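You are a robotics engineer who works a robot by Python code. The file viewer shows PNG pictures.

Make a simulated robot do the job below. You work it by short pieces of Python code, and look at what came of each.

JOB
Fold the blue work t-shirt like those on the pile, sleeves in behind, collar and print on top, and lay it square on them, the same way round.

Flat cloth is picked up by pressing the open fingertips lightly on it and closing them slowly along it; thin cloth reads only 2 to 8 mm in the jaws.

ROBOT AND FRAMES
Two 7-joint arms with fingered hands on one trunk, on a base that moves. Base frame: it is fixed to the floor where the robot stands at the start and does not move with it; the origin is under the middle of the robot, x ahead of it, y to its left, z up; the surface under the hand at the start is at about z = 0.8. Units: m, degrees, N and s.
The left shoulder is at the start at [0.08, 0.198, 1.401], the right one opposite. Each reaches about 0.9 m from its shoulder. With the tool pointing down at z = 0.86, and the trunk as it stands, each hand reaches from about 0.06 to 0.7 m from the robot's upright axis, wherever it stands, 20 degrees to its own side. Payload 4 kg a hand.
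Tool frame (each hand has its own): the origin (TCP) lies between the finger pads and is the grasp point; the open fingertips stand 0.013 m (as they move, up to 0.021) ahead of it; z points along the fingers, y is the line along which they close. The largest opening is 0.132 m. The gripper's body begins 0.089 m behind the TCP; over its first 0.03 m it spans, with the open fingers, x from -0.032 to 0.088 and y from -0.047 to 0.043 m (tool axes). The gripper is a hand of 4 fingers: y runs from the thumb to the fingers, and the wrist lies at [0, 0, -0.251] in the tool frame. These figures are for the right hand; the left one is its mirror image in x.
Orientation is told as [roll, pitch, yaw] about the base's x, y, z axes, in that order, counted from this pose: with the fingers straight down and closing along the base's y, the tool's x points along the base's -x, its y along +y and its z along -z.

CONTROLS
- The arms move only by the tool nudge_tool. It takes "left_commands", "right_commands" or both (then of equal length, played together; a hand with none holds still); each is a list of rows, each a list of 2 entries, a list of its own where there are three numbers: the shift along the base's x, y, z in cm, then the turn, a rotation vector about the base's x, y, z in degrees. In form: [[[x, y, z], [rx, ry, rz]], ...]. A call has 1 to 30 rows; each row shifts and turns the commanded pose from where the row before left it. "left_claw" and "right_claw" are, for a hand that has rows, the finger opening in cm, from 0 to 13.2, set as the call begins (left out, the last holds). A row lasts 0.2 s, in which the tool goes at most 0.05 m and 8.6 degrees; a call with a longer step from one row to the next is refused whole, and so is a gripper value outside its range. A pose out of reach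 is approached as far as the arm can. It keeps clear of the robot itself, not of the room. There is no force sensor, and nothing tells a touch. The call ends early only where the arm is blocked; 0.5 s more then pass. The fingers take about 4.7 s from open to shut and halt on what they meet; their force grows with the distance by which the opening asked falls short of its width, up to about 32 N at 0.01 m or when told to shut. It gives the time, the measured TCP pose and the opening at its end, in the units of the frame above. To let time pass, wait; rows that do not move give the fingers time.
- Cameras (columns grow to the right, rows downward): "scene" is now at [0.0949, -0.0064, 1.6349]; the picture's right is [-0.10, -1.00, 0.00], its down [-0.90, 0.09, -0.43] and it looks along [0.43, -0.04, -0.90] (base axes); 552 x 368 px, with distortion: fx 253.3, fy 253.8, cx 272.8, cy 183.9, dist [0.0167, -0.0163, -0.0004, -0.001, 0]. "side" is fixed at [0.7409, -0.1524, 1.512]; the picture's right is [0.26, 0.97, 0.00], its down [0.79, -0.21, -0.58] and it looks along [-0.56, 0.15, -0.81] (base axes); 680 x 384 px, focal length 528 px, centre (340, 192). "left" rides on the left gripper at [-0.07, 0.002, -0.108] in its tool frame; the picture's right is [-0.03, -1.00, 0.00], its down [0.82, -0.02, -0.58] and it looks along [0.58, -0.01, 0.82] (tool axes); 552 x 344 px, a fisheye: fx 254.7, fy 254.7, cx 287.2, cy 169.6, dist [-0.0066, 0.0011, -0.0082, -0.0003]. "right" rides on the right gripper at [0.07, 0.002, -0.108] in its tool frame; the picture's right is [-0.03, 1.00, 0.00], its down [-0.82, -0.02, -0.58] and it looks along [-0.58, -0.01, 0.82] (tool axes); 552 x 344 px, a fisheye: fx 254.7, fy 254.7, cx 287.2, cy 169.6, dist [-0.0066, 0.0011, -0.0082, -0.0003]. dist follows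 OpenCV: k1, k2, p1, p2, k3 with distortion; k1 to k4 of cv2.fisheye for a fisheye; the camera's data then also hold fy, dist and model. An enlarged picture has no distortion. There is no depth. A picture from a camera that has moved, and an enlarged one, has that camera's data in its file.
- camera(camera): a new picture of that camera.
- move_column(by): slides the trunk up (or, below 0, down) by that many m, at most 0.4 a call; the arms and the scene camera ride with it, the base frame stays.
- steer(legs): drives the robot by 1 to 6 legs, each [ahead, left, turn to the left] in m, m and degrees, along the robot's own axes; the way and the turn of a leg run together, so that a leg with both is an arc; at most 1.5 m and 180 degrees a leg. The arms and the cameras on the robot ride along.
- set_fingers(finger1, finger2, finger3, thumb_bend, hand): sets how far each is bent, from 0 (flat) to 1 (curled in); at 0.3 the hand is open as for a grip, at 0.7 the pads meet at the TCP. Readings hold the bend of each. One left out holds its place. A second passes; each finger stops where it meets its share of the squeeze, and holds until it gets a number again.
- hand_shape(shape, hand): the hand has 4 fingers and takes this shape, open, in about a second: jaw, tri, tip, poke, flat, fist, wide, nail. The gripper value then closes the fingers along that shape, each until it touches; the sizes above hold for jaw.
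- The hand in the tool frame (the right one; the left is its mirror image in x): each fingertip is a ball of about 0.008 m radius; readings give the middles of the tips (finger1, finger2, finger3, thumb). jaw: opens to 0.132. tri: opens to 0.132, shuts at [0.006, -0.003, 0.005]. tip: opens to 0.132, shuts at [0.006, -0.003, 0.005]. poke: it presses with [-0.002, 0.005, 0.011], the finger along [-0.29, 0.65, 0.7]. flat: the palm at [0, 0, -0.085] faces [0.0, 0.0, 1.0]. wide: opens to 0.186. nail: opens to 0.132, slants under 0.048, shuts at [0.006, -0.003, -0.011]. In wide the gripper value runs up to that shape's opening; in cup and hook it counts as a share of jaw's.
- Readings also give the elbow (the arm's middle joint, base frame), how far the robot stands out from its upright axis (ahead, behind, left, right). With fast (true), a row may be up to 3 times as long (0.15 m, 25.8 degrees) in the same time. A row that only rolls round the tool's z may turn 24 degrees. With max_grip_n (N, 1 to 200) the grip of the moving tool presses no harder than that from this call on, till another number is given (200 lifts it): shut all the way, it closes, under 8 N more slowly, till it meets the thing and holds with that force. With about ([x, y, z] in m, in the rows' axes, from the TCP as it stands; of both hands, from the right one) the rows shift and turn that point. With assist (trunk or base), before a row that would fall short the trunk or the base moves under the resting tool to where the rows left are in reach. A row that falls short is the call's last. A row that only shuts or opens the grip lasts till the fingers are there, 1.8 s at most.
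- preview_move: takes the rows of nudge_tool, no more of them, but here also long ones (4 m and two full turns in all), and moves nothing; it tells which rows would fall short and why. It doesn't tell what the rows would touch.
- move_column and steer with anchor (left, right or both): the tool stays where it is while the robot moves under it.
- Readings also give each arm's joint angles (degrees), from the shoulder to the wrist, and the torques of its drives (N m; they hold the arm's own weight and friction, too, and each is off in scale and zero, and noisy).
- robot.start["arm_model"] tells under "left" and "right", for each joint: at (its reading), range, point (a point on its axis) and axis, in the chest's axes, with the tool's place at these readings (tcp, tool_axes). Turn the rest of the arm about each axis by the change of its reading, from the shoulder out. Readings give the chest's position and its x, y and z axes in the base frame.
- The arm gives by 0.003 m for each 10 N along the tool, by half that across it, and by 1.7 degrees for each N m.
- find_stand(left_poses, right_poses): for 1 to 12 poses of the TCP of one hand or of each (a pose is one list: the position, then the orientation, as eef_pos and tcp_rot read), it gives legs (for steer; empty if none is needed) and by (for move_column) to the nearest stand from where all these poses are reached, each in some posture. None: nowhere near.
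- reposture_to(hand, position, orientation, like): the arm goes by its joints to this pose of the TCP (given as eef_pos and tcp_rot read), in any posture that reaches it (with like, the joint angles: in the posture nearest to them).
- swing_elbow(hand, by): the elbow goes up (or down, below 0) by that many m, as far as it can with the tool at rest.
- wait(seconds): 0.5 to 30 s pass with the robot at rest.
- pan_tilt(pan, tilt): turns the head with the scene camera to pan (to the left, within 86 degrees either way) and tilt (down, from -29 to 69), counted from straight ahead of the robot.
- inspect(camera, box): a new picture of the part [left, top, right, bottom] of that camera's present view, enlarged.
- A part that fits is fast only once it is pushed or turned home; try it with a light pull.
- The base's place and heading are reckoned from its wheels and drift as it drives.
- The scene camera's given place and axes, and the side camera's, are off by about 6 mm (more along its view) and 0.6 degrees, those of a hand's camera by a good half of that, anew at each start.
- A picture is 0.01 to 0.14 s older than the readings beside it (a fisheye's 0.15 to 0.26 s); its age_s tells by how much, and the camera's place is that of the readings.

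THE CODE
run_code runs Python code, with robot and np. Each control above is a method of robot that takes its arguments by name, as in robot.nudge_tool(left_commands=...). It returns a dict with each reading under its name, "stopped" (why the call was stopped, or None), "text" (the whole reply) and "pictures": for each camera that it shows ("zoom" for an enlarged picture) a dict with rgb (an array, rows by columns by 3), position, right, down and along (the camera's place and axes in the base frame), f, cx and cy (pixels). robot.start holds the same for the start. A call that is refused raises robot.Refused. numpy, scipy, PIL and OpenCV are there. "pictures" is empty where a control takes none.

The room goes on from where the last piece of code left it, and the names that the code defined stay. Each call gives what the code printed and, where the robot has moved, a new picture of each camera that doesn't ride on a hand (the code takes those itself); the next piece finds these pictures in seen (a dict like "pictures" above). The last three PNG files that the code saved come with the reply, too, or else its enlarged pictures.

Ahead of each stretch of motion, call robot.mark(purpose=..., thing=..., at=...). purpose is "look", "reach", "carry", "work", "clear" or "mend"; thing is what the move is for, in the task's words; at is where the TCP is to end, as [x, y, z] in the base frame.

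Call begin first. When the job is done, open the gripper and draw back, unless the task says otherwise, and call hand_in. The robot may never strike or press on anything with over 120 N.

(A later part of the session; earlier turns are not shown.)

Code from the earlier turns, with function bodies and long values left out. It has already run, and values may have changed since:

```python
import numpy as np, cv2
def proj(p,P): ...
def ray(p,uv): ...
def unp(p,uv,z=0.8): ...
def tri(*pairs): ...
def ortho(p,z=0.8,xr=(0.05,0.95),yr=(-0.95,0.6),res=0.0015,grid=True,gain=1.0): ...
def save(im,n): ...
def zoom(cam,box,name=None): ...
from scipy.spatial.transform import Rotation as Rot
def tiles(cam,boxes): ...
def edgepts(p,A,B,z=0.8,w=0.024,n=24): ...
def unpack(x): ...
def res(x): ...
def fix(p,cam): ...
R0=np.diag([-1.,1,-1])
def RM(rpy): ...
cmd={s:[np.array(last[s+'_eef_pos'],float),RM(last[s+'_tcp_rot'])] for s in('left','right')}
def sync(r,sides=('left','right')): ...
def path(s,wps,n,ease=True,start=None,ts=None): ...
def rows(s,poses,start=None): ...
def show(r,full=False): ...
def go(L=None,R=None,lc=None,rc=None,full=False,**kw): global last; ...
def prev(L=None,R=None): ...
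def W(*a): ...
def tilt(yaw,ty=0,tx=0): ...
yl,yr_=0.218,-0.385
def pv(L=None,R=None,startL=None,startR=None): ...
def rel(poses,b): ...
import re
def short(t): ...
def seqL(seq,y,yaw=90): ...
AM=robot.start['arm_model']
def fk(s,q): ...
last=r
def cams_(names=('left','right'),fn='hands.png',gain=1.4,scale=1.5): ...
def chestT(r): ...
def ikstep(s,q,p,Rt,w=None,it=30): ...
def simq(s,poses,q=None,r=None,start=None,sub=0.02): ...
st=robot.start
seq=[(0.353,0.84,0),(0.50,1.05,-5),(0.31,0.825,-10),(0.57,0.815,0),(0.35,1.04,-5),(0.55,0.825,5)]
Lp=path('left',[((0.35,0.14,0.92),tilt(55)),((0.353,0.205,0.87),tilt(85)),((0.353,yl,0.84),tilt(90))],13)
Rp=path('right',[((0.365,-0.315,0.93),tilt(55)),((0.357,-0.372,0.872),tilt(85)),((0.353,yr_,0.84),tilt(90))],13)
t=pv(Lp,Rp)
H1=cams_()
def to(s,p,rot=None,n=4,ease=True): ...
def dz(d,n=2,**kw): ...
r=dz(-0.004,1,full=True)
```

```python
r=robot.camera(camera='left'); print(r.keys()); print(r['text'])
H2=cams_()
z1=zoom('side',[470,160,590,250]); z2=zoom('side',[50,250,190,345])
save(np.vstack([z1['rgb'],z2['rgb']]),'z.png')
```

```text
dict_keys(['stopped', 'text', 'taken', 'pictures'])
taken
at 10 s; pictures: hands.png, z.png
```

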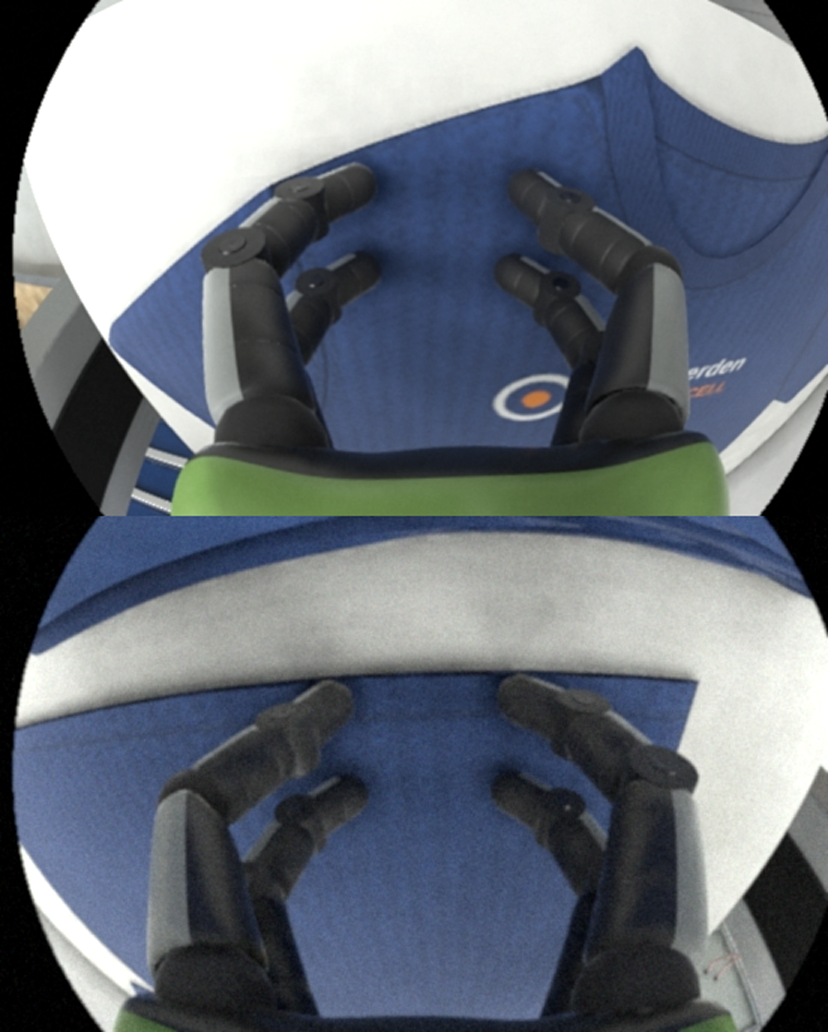

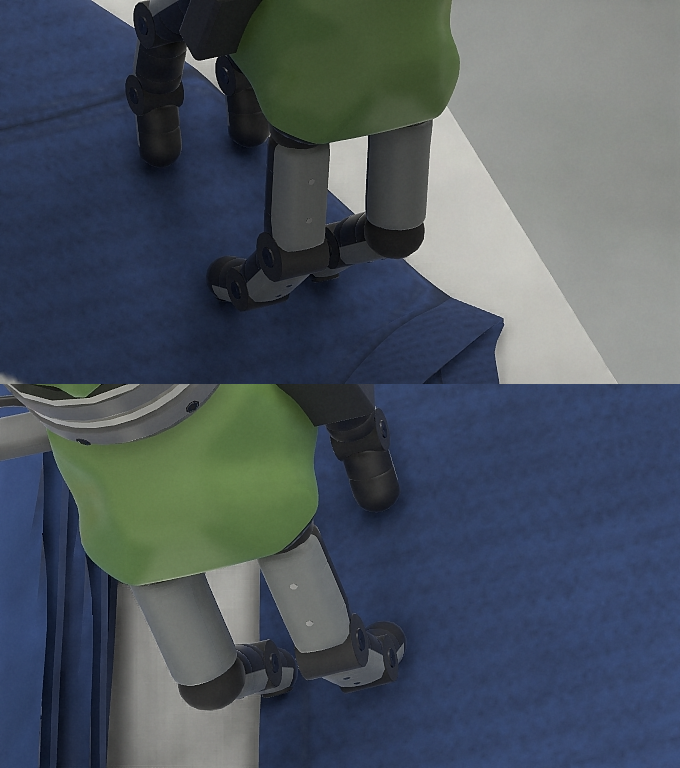

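```python
for s in('left','right'): print(s,H1[s]['position'],H2[s]['position'],H2[s]['position']-H1[s]['position'])
r=go([(cmd['left'][0]+[0,0,-0.002],cmd['left'][1])]*3,[(cmd['right'][0]+[0,0,-0.002],cmd['right'][1])]*3,full=True)
```

```text
left [0.3509 0.2894 0.949 ] [0.3505 0.2898 0.9247] [-0.0004  0.0004 -0.0243]
right [ 0.35   -0.4562  0.9486] [ 0.3507 -0.4558  0.9247] [ 0.0007  0.0004 -0.0239]
t 10.8 stopped None
left [0.3527, 0.2182, 0.8155] [-0.3, 0.1, 89.9] gap 0.0446 err mm [-0.3  0.2  3.5]
   q [22.0, -15.6, 33.0, 75.6, 143.0, 113.3, -59.2] tau [-0.17, 6.85, 8.05, 5.04, 0.16, -0.14, 0.14] elbow [0.067, 0.104, 1.087] 
   tips [[-0.0185, 0.0298, 0.0047], [0.0183, 0.0302, 0.0049], [0.0188, -0.0305, 0.005], [-0.019, -0.0306, 0.0052]] [0.57, 0.57, 0.57, 0.57]
right [0.3534, -0.3852, 0.8165] [0.0, -0.2, 89.8] gap 0.0457 err mm [ 0.4 -0.2  4.5]
   q [13.9, -28.0, 55.3, 60.0, 146.6, 105.9, -47.4] tau [0.69, 4.87, 9.8, 4.49, 0.1, -0.17, 0.06] elbow [0.059, -0.313, 1.118] 
   tips [[0.0181, 0.0306, 0.0052], [-0.0181, 0.03, 0.0048], [-0.0181, -0.0302, 0.0048], [0.0173, -0.0302, 0.0055]] [0.56, 0.56, 0.57, 0.56]
at 11 s; pictures: scene, side
```

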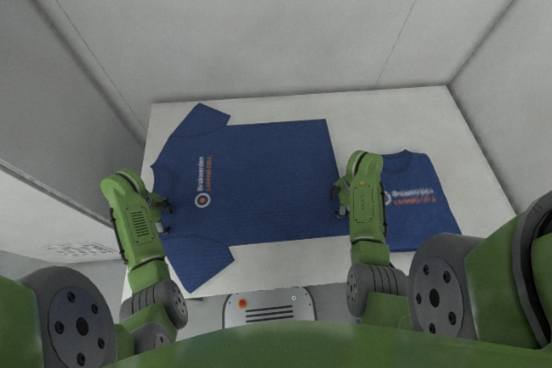

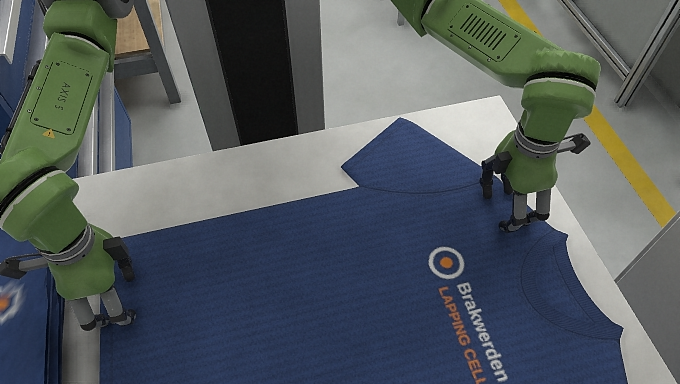

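```python
def hold(n,d=(0,0,0)): return [(cmd['left'][0]+d,cmd['left'][1])]*n,[(cmd['right'][0]+d,cmd['right'][1])]*n
robot.mark(purpose='reach',thing='blue work t-shirt, pinch the near fold line',at=[0.353,yl,0.813])
r=go(*hold(3,(0,0,0.0005)),lc=2.6,rc=2.6)
r=go(*hold(8),lc=0,rc=0,full=True)
H2=cams_()
```

```text
t 12.0 stopped None
left [0.3528, 0.2182, 0.8126] [-0.2, 0.2, 89.9] gap 0.022 err mm [-0.2  0.2  0.1]
right [0.3537, -0.3848, 0.8133] [0.0, -0.1, 89.9] gap 0.0209 err mm [0.7 0.2 0.8]
t 14.2 stopped None
left [0.3529, 0.2184, 0.814] [-0.3, 0.1, 89.9] gap 0.0122 err mm [-0.1  0.4  1.5]
   q [22.1, -15.7, 32.8, 75.6, 143.1, 113.0, -59.2] tau [0.22, 9.15, 9.51, 6.04, -0.22, -0.04, 0.09] elbow [0.066, 0.104, 1.087] 
   tips [[-0.0181, 0.0065, 0.0013], [0.0178, 0.0073, 0.0029], [0.0182, -0.0092, 0.0024], [-0.0179, -0.0093, 0.0032]] [0.71, 0.71, 0.7, 0.67]
right [0.3539, -0.385, 0.8145] [-0.1, -0.1, 89.9] gap 0.0122 err mm [0.9 0.  2. ]
   q [13.9, -28.0, 55.0, 60.2, 146.8, 105.4, -47.1] tau [1.32, 5.86, 11.27, 5.72, -0.11, -0.1, 0.09] elbow [0.059, -0.313, 1.117] 
   tips [[0.0176, 0.0078, 0.0011], [-0.0183, 0.0086, 0.0018], [-0.0182, -0.0085, 0.0009], [0.0175, -0.0077, 0.0022]] [0.71, 0.71, 0.71, 0.68]
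at 14 s; pictures: scene, side, hands.png
```

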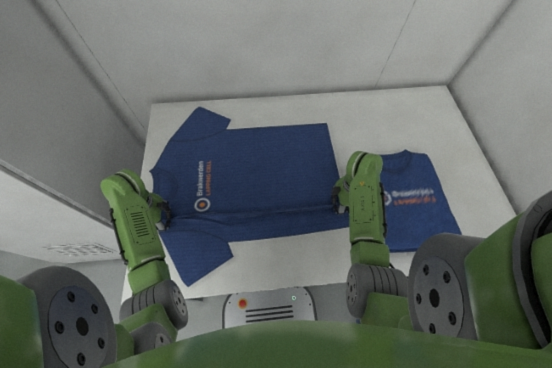

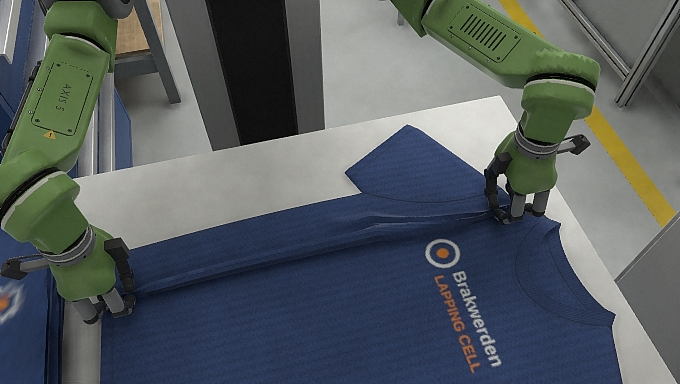

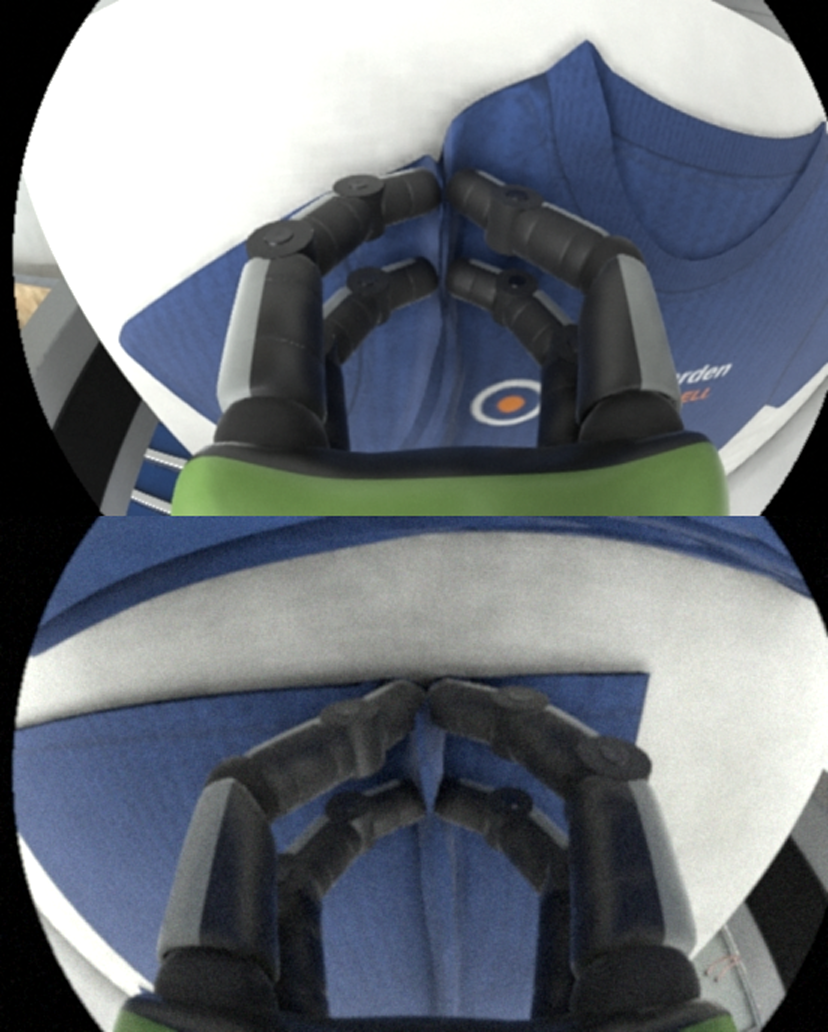

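```python
def both(wps,n,sl=0,sr=0,**kw):
    return (path('left',[((x,yl+sl,z),tilt(90,t)) for x,z,t in wps],n,**kw),path('right',[((x,yr_-sr,z),tilt(90,t)) for x,z,t in wps],n,**kw))
Lp,Rp=both([(0.358,0.85,0),(0.385,0.92,0)],8,0.003,0.003)
print(pv(Lp,Rp))
robot.mark(purpose='work',thing='blue work t-shirt, fold the near side and sleeve in behind',at=[0.33,yl,0.825])
r=go(Lp,Rp,full=True)
H2=cams_()
z1=zoom('side',[0,150,340,342]); z2=zoom('side',[340,100,680,292])
save(np.vstack([z1['rgb'],z2['rgb']]),'z.png')
```

```text
every row is in reach
t 16.2 stopped None
left [0.3854, 0.2204, 0.9202] [-0.2, 0.1, 89.9] gap 0.0122 err mm [ 0.4 -0.6  0.2]
   q [20.5, -14.2, 44.3, 77.9, 127.8, 137.9, -72.8] tau [0.41, 12.77, 12.65, 6.97, -0.4, -0.12, 0.0] elbow [0.1, 0.1161, 1.112] 
   tips [[-0.0181, 0.0065, 0.0013], [0.0178, 0.0073, 0.0029], [0.0179, -0.0098, 0.0019], [-0.0179, -0.0093, 0.0032]] [0.71, 0.71, 0.7, 0.67]
right [0.3858, -0.3882, 0.921] [0.0, -0.1, 89.8] gap 0.0122 err mm [ 0.8 -0.2  1. ]
   q [13.2, -29.0, 70.4, 59.0, 136.3, 125.1, -57.0] tau [1.63, 8.29, 14.03, 6.74, -0.26, -0.15, 0.03] elbow [0.085, -0.318, 1.153] 
   tips [[0.0176, 0.0078, 0.0011], [-0.0183, 0.0086, 0.0018], [-0.0182, -0.0085, 0.0009], [0.0175, -0.0077, 0.0022]] [0.71, 0.71, 0.71, 0.68]
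at 17 s; pictures: scene, side, hands.png, z.png
```

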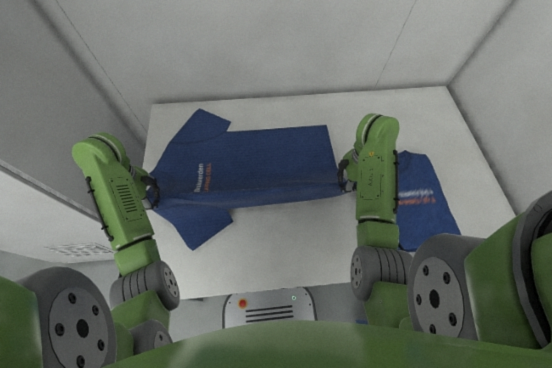

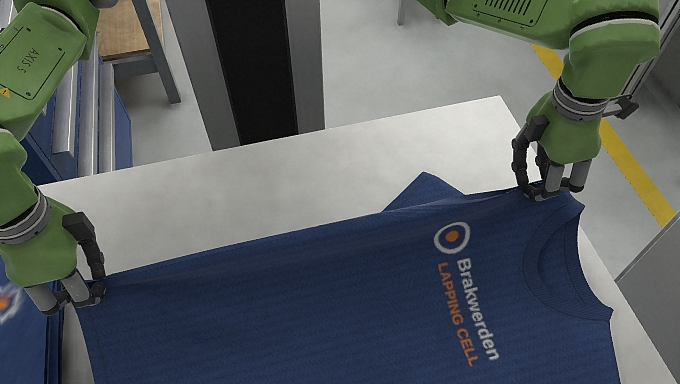

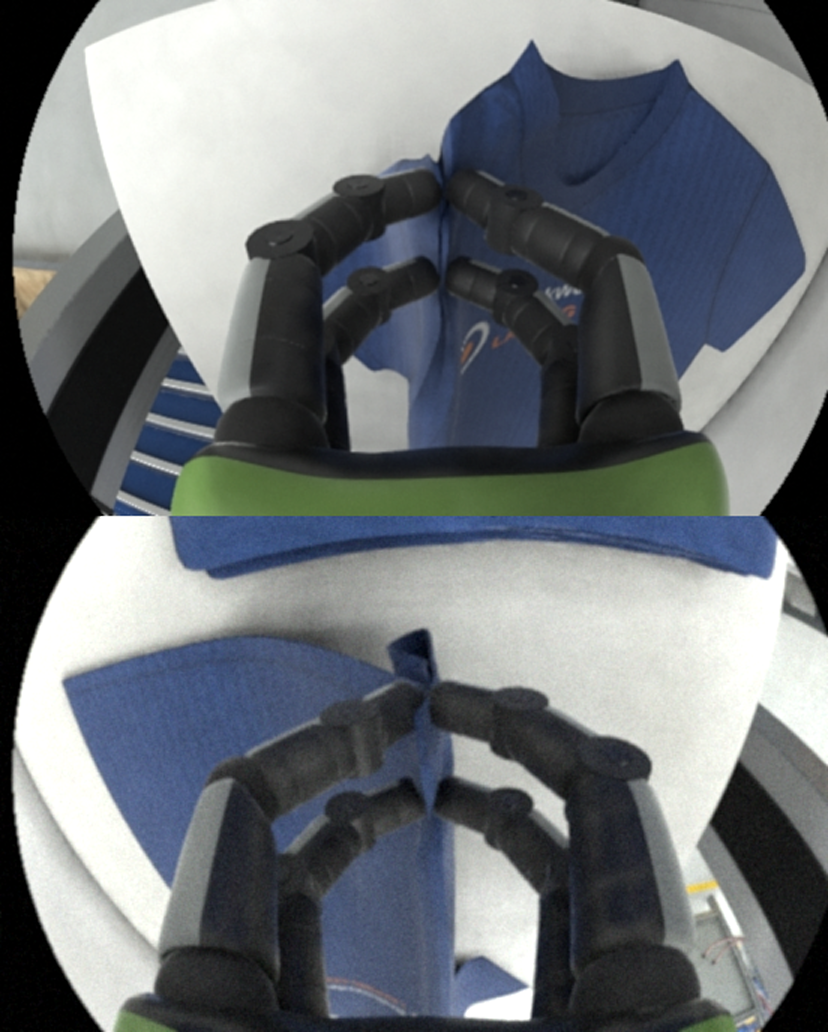

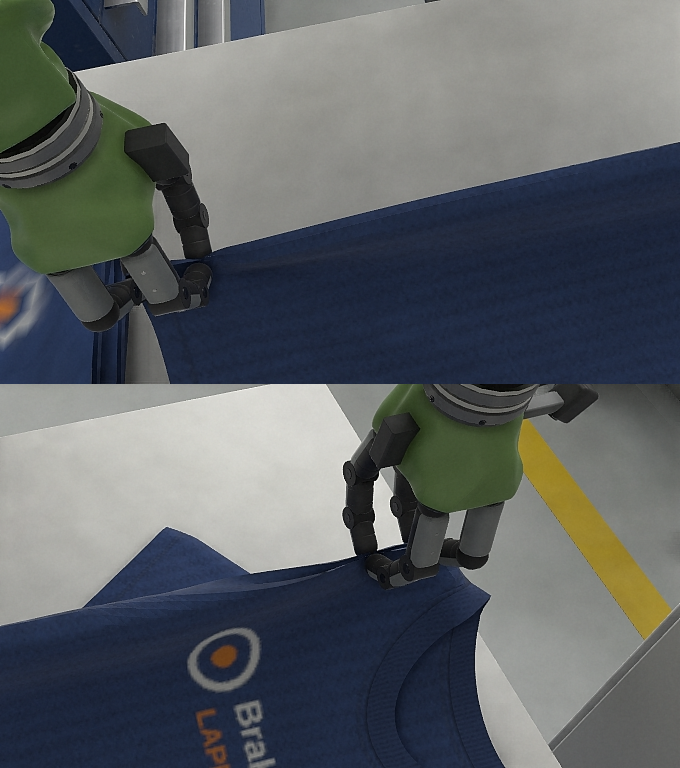

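```python
def scene_ortho(z=0.802,xr=(0.08,0.92),yr=(-0.8,0.38),res=0.0012,box=None,gain=1.5):
    ims=[]
    full=robot.camera(camera='scene')['pictures']['scene']
    if box is None:
        c=proj(fix(full,'scene'),np.array([[x,y,z] for x in xr for y in yr])); c=c[c[:,0]>-1e3]
        box=[max(0,c[:,0].min()),max(0,c[:,1].min()),min(552,c[:,0].max()),min(368,c[:,1].max())]
    x0,y0,x1,y1=[int(v) for v in box]; xm=(x0+x1)//2; ym=(y0+y1)//2
    out=ortho(fix(full,'scene'),z,xr,yr,res,False,gain)
    for bx in([x0,y0,xm+8,ym+8],[xm-8,y0,x1,ym+8],[x0,ym-8,xm+8,y1],[xm-8,ym-8,x1,y1]):
        p=fix(zoom('scene',bx),'scene'); o=ortho(p,z,xr,yr,res,False,gain)
        q=dict(p); q['rgb']=np.full_like(p['rgb'],255); m=ortho(q,z,xr,yr,res,False)[...,0]>250
        m=cv2.erode(m.astype(np.uint8),np.ones((5,5)))>0; out[m]=o[m]
    return gridon(out,xr,yr,res)
def gridon(im,xr,yr,res):
    o=im.copy()
    for x in np.arange(np.ceil(xr[0]*10)/10,xr[1],0.1):
        r=int(round((xr[1]-x)/res)); cv2.line(o,(0,r),(im.shape[1],r),(255,255,0),1)
        for t in(im,o): cv2.putText(t,'%.1f'%x,(2,r-2),0,0.45,(255,0,0),1)
    for y in np.arange(np.ceil(yr[0]*10)/10,yr[1],0.1):
        c=int(round((yr[1]-y)/res)); cv2.line(o,(c,0),(c,im.shape[0]),(255,255,0),1)
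        for t in(im,o): cv2.putText(t,'%.1f'%y,(c+2,12),0,0.45,(255,0,0),1)
    return cv2.addWeighted(im,0.7,o,0.3,0)
save(scene_ortho(),'o.png')
z1=zoom('right',[200,50,360,150]); save(np.clip(z1['rgb']*1.6,0,255).astype(np.uint8),'z.png')
```

```text
at 17 s; pictures: o.png, z.png
```

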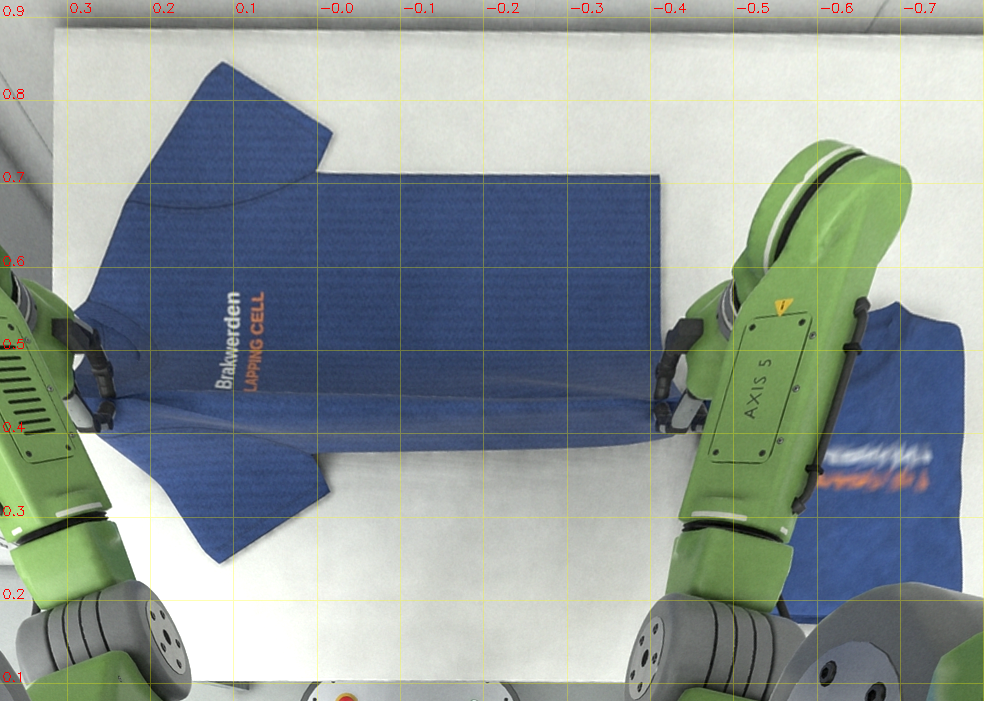

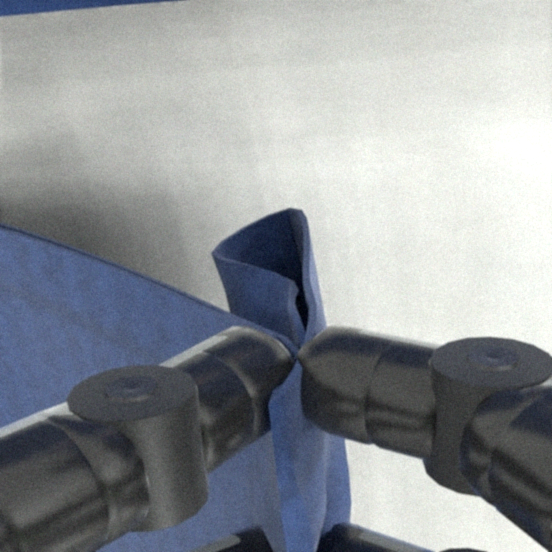

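```python
def both(wps,n,sl=0.003,sr=0.003,**kw):
    wps=[tuple(w)+(0,)*(4-len(w)) for w in wps]
    return (path('left',[((x,yl+sl,z),tilt(90,t,s)) for x,z,t,s in wps],n,**kw),path('right',[((x,yr_-sr,z),tilt(90,t,-s)) for x,z,t,s in wps],n,**kw))
def chk(Lp,Rp,step=1):
    for s,pp in(('left',Lp),('right',Rp)):
        if pp is None: continue
        o=simq(s,pp); print(s,[tuple(np.round(q[:2]).astype(int).tolist()) for q,e in o[::step]],'end',np.round(o[-1][0]),'maxerr %.4f'%max(e for q,e in o),'step',np.round(np.linalg.norm(np.array(rows(s,pp)),axis=2).max(0),1))
    t=pv(Lp,Rp); print(short(t)); return 'every row' in t
Lp,Rp=both([(0.44,0.985,0),(0.505,1.045,0)],9,0.004,0.004)
assert chk(Lp,Rp)
r=go(Lp,Rp,full=True)
H2=cams_()
save(scene_ortho(),'o.png')
```

```text
left [(20, -14), (20, -12), (19, -10), (18, -6), (18, -3), (17, 2), (16, 6), (16, 10), (16, 11)] end [ 16.  11.  54.  50. 114. 155. -81.] maxerr 0.0001 step [2.7 0. ]
right [(13, -28), (13, -26), (12, -23), (12, -19), (11, -14), (11, -8), (10, -2), (10, 2), (10, 3)] end [ 10.   3.  73.  33. 125. 141. -65.] maxerr 0.0001 step [2.7 0. ]
every row is in reach
t 19.1 stopped None
left [0.5049, 0.2216, 1.0449] [-0.2, 0.2, 89.9] gap 0.0122 err mm [-0.1 -0.4 -0.1]
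   q [15.8, 10.4, 54.6, 50.6, 114.4, 154.8, -81.6] tau [1.17, 20.54, 14.15, 7.02, -0.21, -0.45, 0.14] elbow [0.221, 0.143, 1.199] 
   tips [[-0.0181, 0.0065, 0.0013], [0.0178, 0.0073, 0.0029], [0.0179, -0.0098, 0.0019], [-0.0179, -0.0093, 0.0032]] [0.71, 0.71, 0.7, 0.67]
right [0.5053, -0.3887, 1.0459] [0.0, -0.2, 89.8] gap 0.0122 err mm [0.3 0.3 0.9]
   q [10.0, 2.9, 73.3, 33.7, 125.0, 141.7, -65.1] tau [1.57, 14.43, 15.3, 7.14, -0.14, -0.37, 0.11] elbow [0.207, -0.337, 1.229] 
   tips [[0.0176, 0.0078, 0.0011], [-0.0183, 0.0086, 0.0018], [-0.0182, -0.0085, 0.0009], [0.0175, -0.0077, 0.0022]] [0.71, 0.71, 0.71, 0.68]
at 20 s; pictures: scene, side, hands.png, o.png
```

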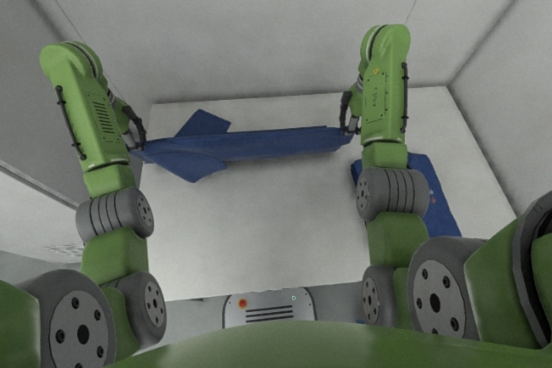

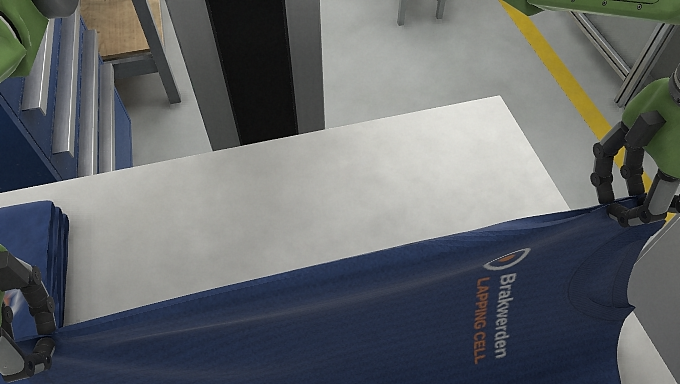

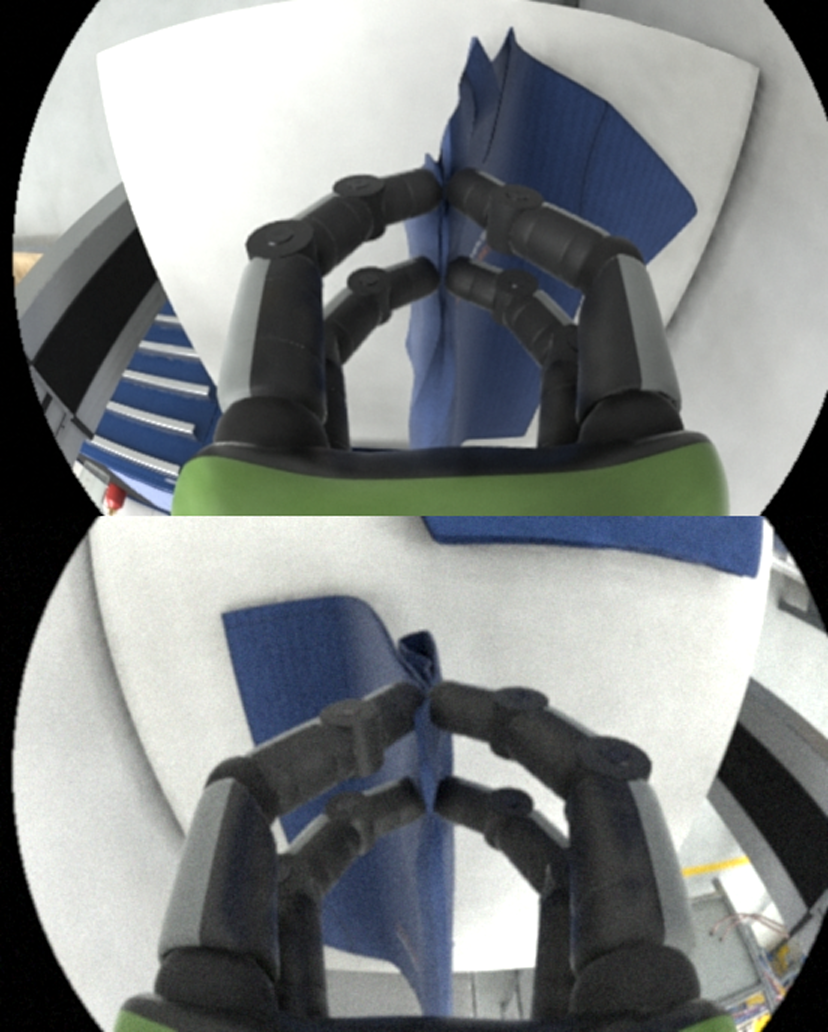

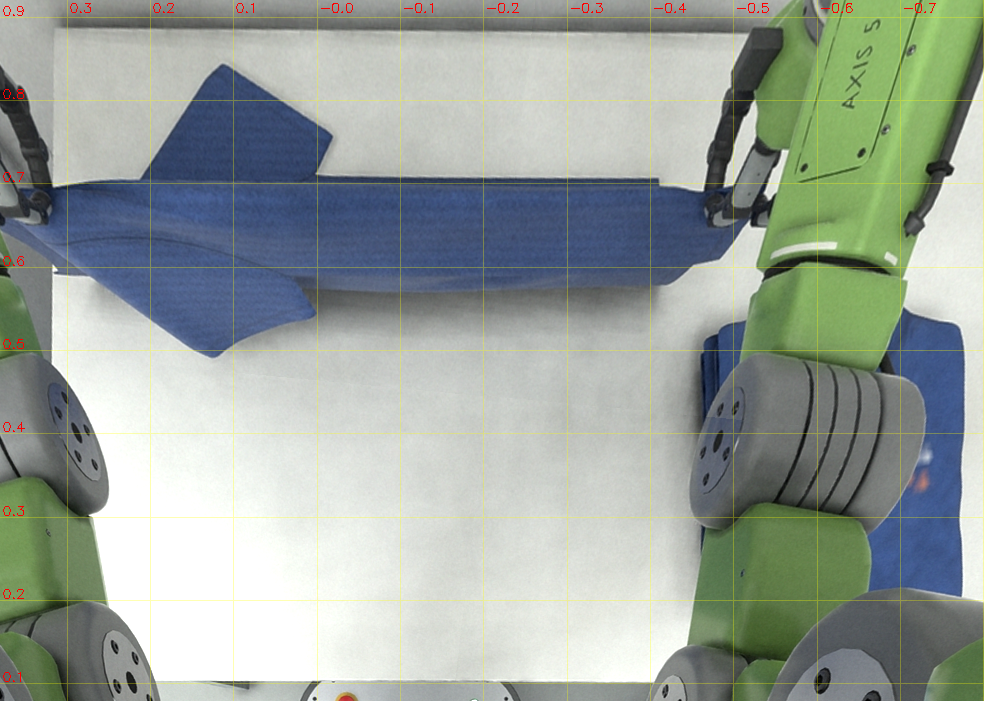

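```python
for sd in (0,10,15):
    print(sd)
    Lp,Rp=both([(0.44,1.012,-4,sd*0.3),(0.36,0.925,-5,sd*0.7),(0.318,0.855,-5,sd),(0.302,0.826,-5,sd)],16,0.004,0.004)
    chk(Lp,Rp,2)
# where is the sleeve tip?
zs=fix(zoom('scene',[130,120,260,205]),'scene'); zl=fix(zoom('left',[220,80,340,290]),'left')
save(np.clip(zs['rgb']*1.6,0,255).astype(np.uint8),'a.png'); save(np.clip(zl['rgb']*1.6,0,255).astype(np.uint8),'b.png')
```

```text
0
left [(16, 9), (17, -1), (19, -11), (21, -17), (23, -21), (25, -24), (27, -25), (28, -26)] end [ 28. -26.  30.  91. 147. 110. -64.] maxerr 0.0002 step [2.3 1.3]
right [(10, 1), (11, -11), (12, -24), (14, -32), (15, -38), (16, -41), (17, -43), (18, -43)] end [ 19. -43.  56.  75. 151. 100. -50.] maxerr 0.0002 step [2.3 1.3]
every row is in reach
10
left [(16, 9), (16, -1), (17, -11), (18, -18), (18, -22), (19, -26), (19, -28), (20, -28)] end [ 20. -29.  28.  94. 140. 104. -53.] maxerr 0.0002 step [2.3 1.6]
right [(10, 1), (10, -11), (10, -25), (10, -33), (10, -39), (9, -43), (9, -44), (9, -45)] end [  9. -45.  55.  77. 142.  97. -38.] maxerr 0.0002 step [2.3 1.6]
every row is in reach
15
left [(16, 9), (16, -2), (16, -12), (16, -18), (16, -23), (15, -26), (15, -28), (15, -29)] end [ 15. -29.  28.  95. 135. 102. -47.] maxerr 0.0002 step [2.3 1.9]
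right [(10, 1), (10, -12), (9, -25), (8, -34), (7, -39), (6, -43), (4, -44), (4, -45)] end [  4. -45.  55.  77. 136.  96. -32.] maxerr 0.0002 step [2.3 1.9]
every row is in reach
at 20 s; pictures: scene, side, a.png, b.png
```

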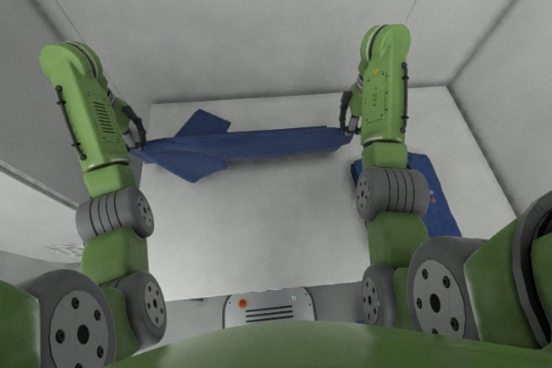

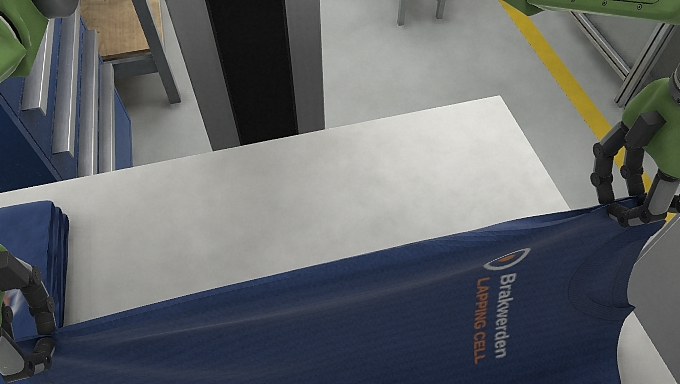

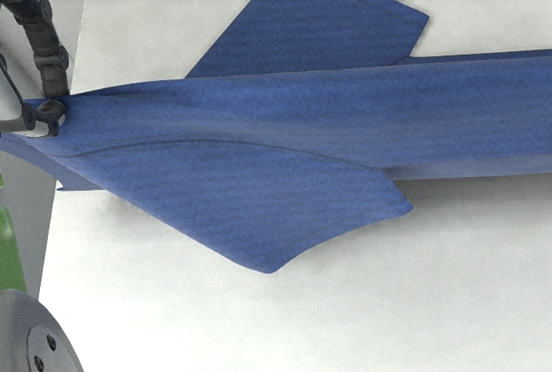

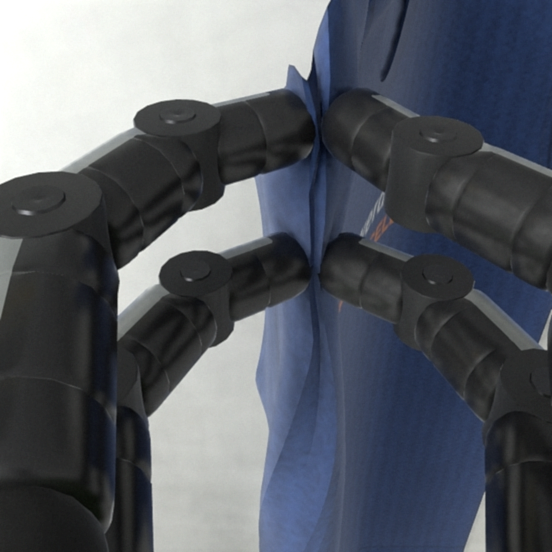

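```python
for uv in [(258,175),(262,230),(256,380)]:
    print(uv,'tip',tri((zs,(270,273)),(zl,uv)),'cuff',tri((zs,(412,208)),(zl,uv)))
for z in (0.80,0.81,0.82,0.83,0.85): print(z,unp(zs,(270,273),z),proj(zl,unp(zs,(270,273),z)))
```

```text
(258, 175) tip (array([0.4803, 0.1109, 0.8353]), [np.float64(0.007353381424891637), np.float64(0.007353381424891385)]) cuff (array([0.5163, 0.0326, 0.7755]), [np.float64(0.047517162972639956), np.float64(0.04751716297263992)])
(262, 230) tip (array([0.4749, 0.0986, 0.8656]), [np.float64(0.01772758164789271), np.float64(0.017727581647892728)]) cuff (array([0.5108, 0.0173, 0.8048]), [np.float64(0.032435101372059016), np.float64(0.03243510137205888)])
(256, 380) tip (array([0.4568, 0.0738, 0.9425]), [np.float64(0.03764529816281392), np.float64(0.03764529816281392)]) cuff (array([ 0.4872, -0.0113,  0.8947]), [np.float64(0.0018039894287323905), np.float64(0.0018039894287325256)])
0.8 [0.4918 0.1244 0.8   ] [268.8256 121.9158]
0.81 [0.4865 0.1215 0.81  ] [260.0369 132.9497]
0.82 [0.4813 0.1186 0.82  ] [250.9389 144.372 ]
0.83 [0.4761 0.1157 0.83  ] [241.515  156.2035]
0.85 [0.4656 0.1099 0.85  ] [221.6166 181.1854]
at 20 s; pictures: none, as the robot has not moved
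```

```python
robot.mark(purpose='work',thing='blue work t-shirt, lay the near side and sleeve in behind',at=[0.302,yl,0.826])
r=robot.swing_elbow(hand='right',by=-0.045); last=r; show(r,True)
Lp,Rp=both([(0.465,1.034,-2,1),(0.43,1.012,-4,2),(0.385,0.965,-5,3)],8,0.004,0.004)
assert chk(Lp,Rp)
r=go(Lp,Rp)
H2=cams_()
save(scene_ortho(),'o.png')
```

```text
t 20.8 stopped None
left [0.5055, 0.2218, 1.0449] [-0.2, 0.2, 89.9] gap 0.0122 err mm [ 0.5 -0.2 -0.1]
   q [15.9, 8.7, 61.7, 43.8, 117.8, 150.8, -78.2] tau [0.77, 21.13, 14.71, 7.43, -0.33, -0.47, 0.06] elbow [0.219, 0.143, 1.206] 
   tips [[-0.0181, 0.0065, 0.0013], [0.0178, 0.0073, 0.0029], [0.0179, -0.0098, 0.0019], [-0.0179, -0.0093, 0.0032]] [0.71, 0.71, 0.7, 0.67]
right [0.5057, -0.3889, 1.046] [-0.1, -0.1, 89.8] gap 0.0122 err mm [0.7 0.1 1. ]
   q [10.0, 5.2, 66.1, 42.7, 117.7, 150.8, -72.3] tau [1.55, 15.04, 14.97, 6.55, -0.17, -0.39, 0.11] elbow [0.213, -0.338, 1.208] 
   tips [[0.0176, 0.0078, 0.0011], [-0.0183, 0.0086, 0.0018], [-0.0182, -0.0085, 0.0009], [0.0175, -0.0077, 0.0022]] [0.71, 0.71, 0.71, 0.68]
left [(16, 7), (16, 1), (17, -6), (18, -14), (19, -19), (19, -23), (20, -24), (20, -25)] end [ 20. -25.  61.  78. 127. 138. -73.] maxerr 0.0001 step [2.8 1.5]
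right [(10, 3), (10, -3), (11, -10), (11, -18), (11, -23), (12, -27), (12, -29), (12, -29)] end [ 12. -29.  64.  78. 127. 137. -64.] maxerr 0.0002 step [2.8 1.5]
every row is in reach
t 23.2 stopped None
left [0.3845, 0.2219, 0.9653] [-4.8, -3.0, 90.1] gap 0.0119 err mm [-0.5 -0.1  0.3]
right [0.3857, -0.3892, 0.9659] [-5.0, 2.7, 89.9] gap 0.0122 err mm [ 0.7 -0.2  0.9]
at 24 s; pictures: scene, side, hands.png, o.png
```

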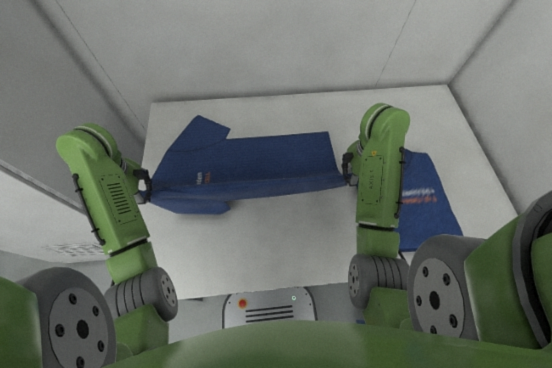

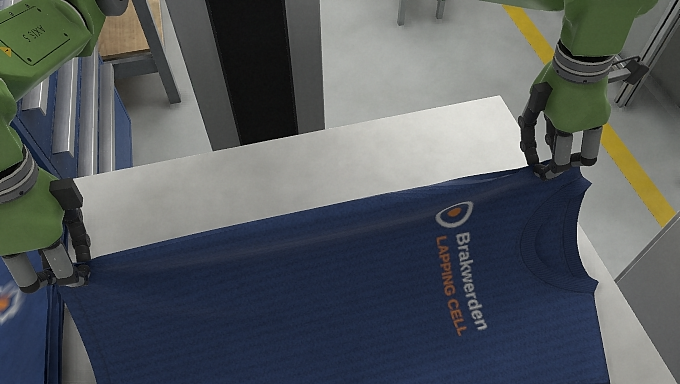

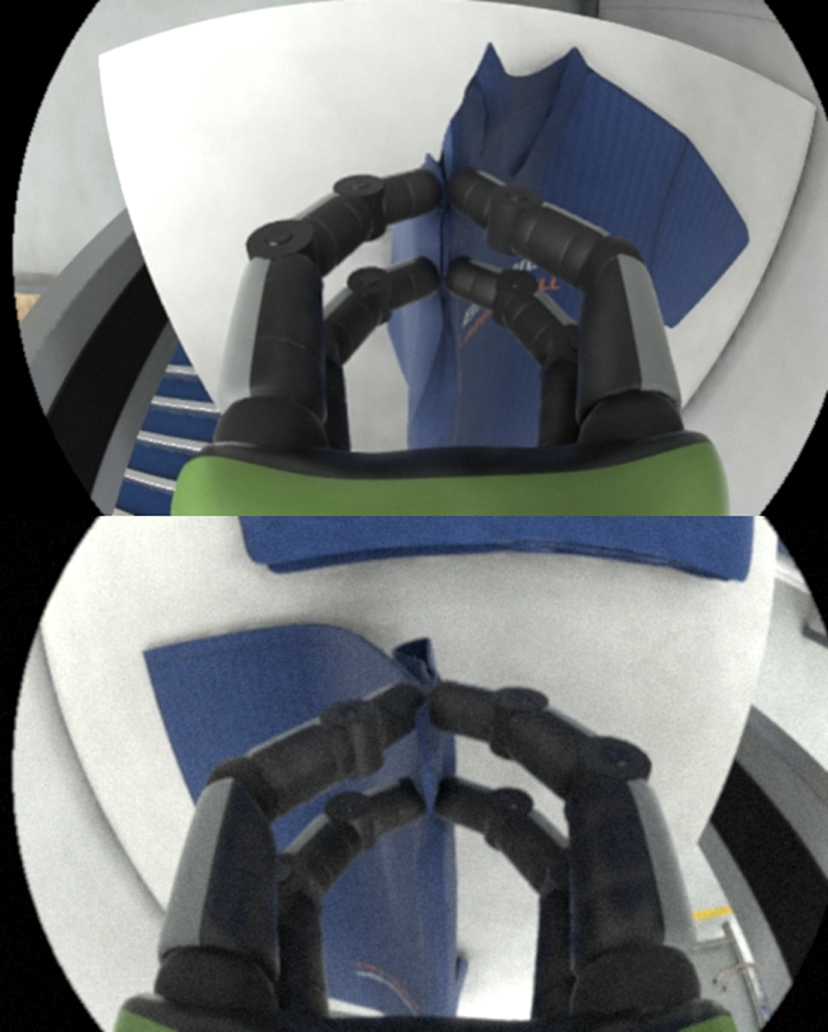

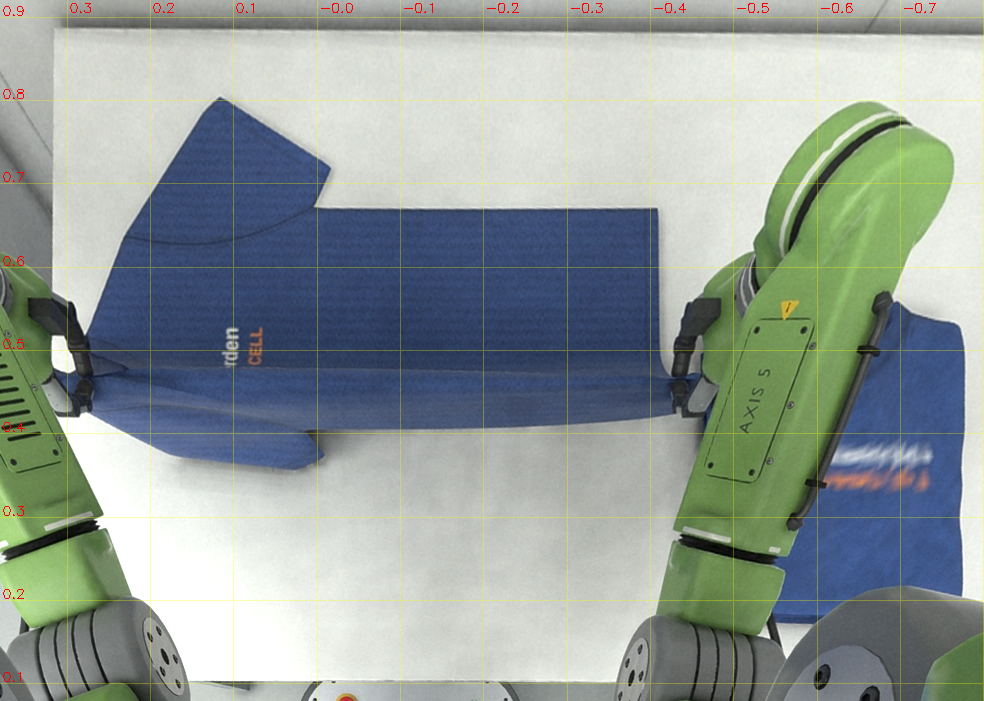

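```python
robot.mark(purpose='work',thing='blue work t-shirt, lay the near side and sleeve in behind',at=[0.22,yl,0.826])
r=robot.steer(legs=[[-0.085,0,0]],anchor='both'); last=r; show(r,True); print(r['robot x, y, heading'],r['chest position'])
sync(r)
Lp,Rp=both([(0.345,0.935,-5,3),(0.30,0.892,-5,4),(0.262,0.866,-5,5),(0.232,0.838,-5,5),(0.218,0.824,-5,5)],13,0.004,0.004)
chk(Lp,Rp)
```

```text
t 25.8 stopped None
left [0.3856, 0.2208, 0.9654] [-5.0, -2.8, 90.0] gap 0.0119 err mm [ 0.6 -1.2  0.4]
   q [16.1, -6.1, 55.3, 60.9, 130.4, 131.9, -64.8] tau [0.64, 17.24, 14.17, 7.11, -0.39, -0.53, 0.07] elbow [0.075, 0.126, 1.145] 
   tips [[-0.0181, 0.0065, 0.0013], [0.0178, 0.0073, 0.0029], [0.0179, -0.0098, 0.0019], [-0.0179, -0.0093, 0.0032]] [0.71, 0.72, 0.7, 0.67]
right [0.3861, -0.3898, 0.9659] [-4.9, 2.8, 89.9] gap 0.0122 err mm [ 1.1 -0.8  0.9]
   q [9.7, -8.5, 56.7, 62.3, 129.0, 133.1, -59.5] tau [1.48, 11.97, 14.37, 7.01, -0.24, -0.5, 0.11] elbow [0.069, -0.327, 1.143] 
   tips [[0.0177, 0.0068, 0.0009], [-0.0183, 0.0086, 0.0018], [-0.0182, -0.0085, 0.0009], [0.0175, -0.0077, 0.0022]] [0.71, 0.71, 0.71, 0.68]
[-0.1308, -0.1094, -0.4] [-0.1316, -0.1082, 1.394]
left [(16, -7), (17, -9), (17, -12), (18, -16), (18, -19), (19, -21), (20, -24), (20, -27), (21, -30), (22, -32), (23, -33), (24, -34), (24, -34)] end [ 24. -34.  43.  84. 145. 104. -57.] maxerr 0.0002 step [2.1 0.5]
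right [(10, -9), (10, -12), (10, -15), (11, -18), (11, -21), (11, -24), (11, -27), (12, -30), (12, -32), (13, -34), (13, -36), (14, -37), (14, -37)] end [ 14. -37.  43.  87. 144. 104. -47.] maxerr 0.0002 step [2.1 0.5]
every row is in reach
at 26 s; pictures: scene, side
```

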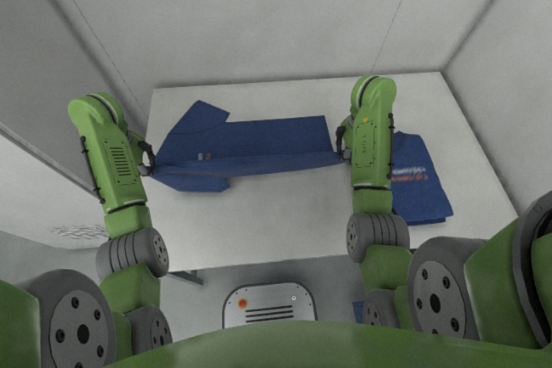

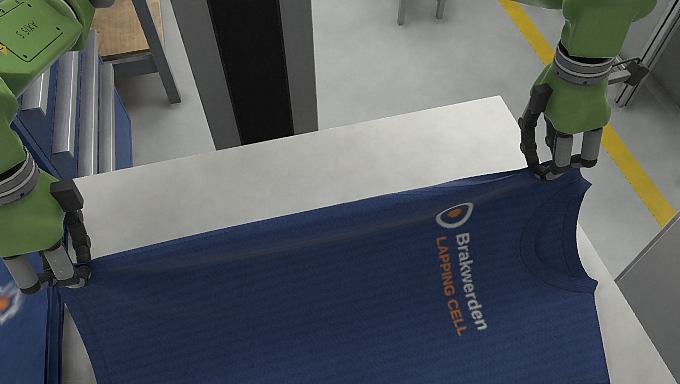

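```python
Lp,Rp=both([(0.345,0.935,-4,3),(0.30,0.892,-3,4),(0.262,0.866,-2,5),(0.232,0.838,0,5),(0.218,0.822,0,5)],13,0.004,0.004)
assert chk(Lp,Rp)
r=go(Lp,Rp)
if r['stopped']: sync(r)
H2=cams_()
save(scene_ortho(),'o.png')
```

```text
left [(16, -7), (17, -9), (17, -12), (18, -15), (18, -18), (19, -20), (19, -23), (20, -26), (20, -28), (21, -29), (22, -30), (22, -31), (22, -31)] end [ 22. -31.  45.  79. 140. 110. -58.] maxerr 0.0002 step [2.1 1. ]
right [(10, -9), (10, -11), (10, -15), (10, -18), (11, -20), (11, -23), (11, -25), (11, -28), (11, -31), (12, -32), (12, -33), (13, -34), (13, -34)] end [ 13. -34.  44.  82. 139. 111. -49.] maxerr 0.0001 step [2.1 1. ]
every row is in reach
t 29.6 stopped None
left [0.2185, 0.2216, 0.8223] [0.1, -4.9, 90.0] gap 0.0119 err mm [ 0.5 -0.4  0.3]
right [0.2188, -0.3889, 0.8225] [0.0, 4.7, 89.8] gap 0.0122 err mm [0.8 0.1 0.5]
at 30 s; pictures: scene, side, hands.png, o.png
```

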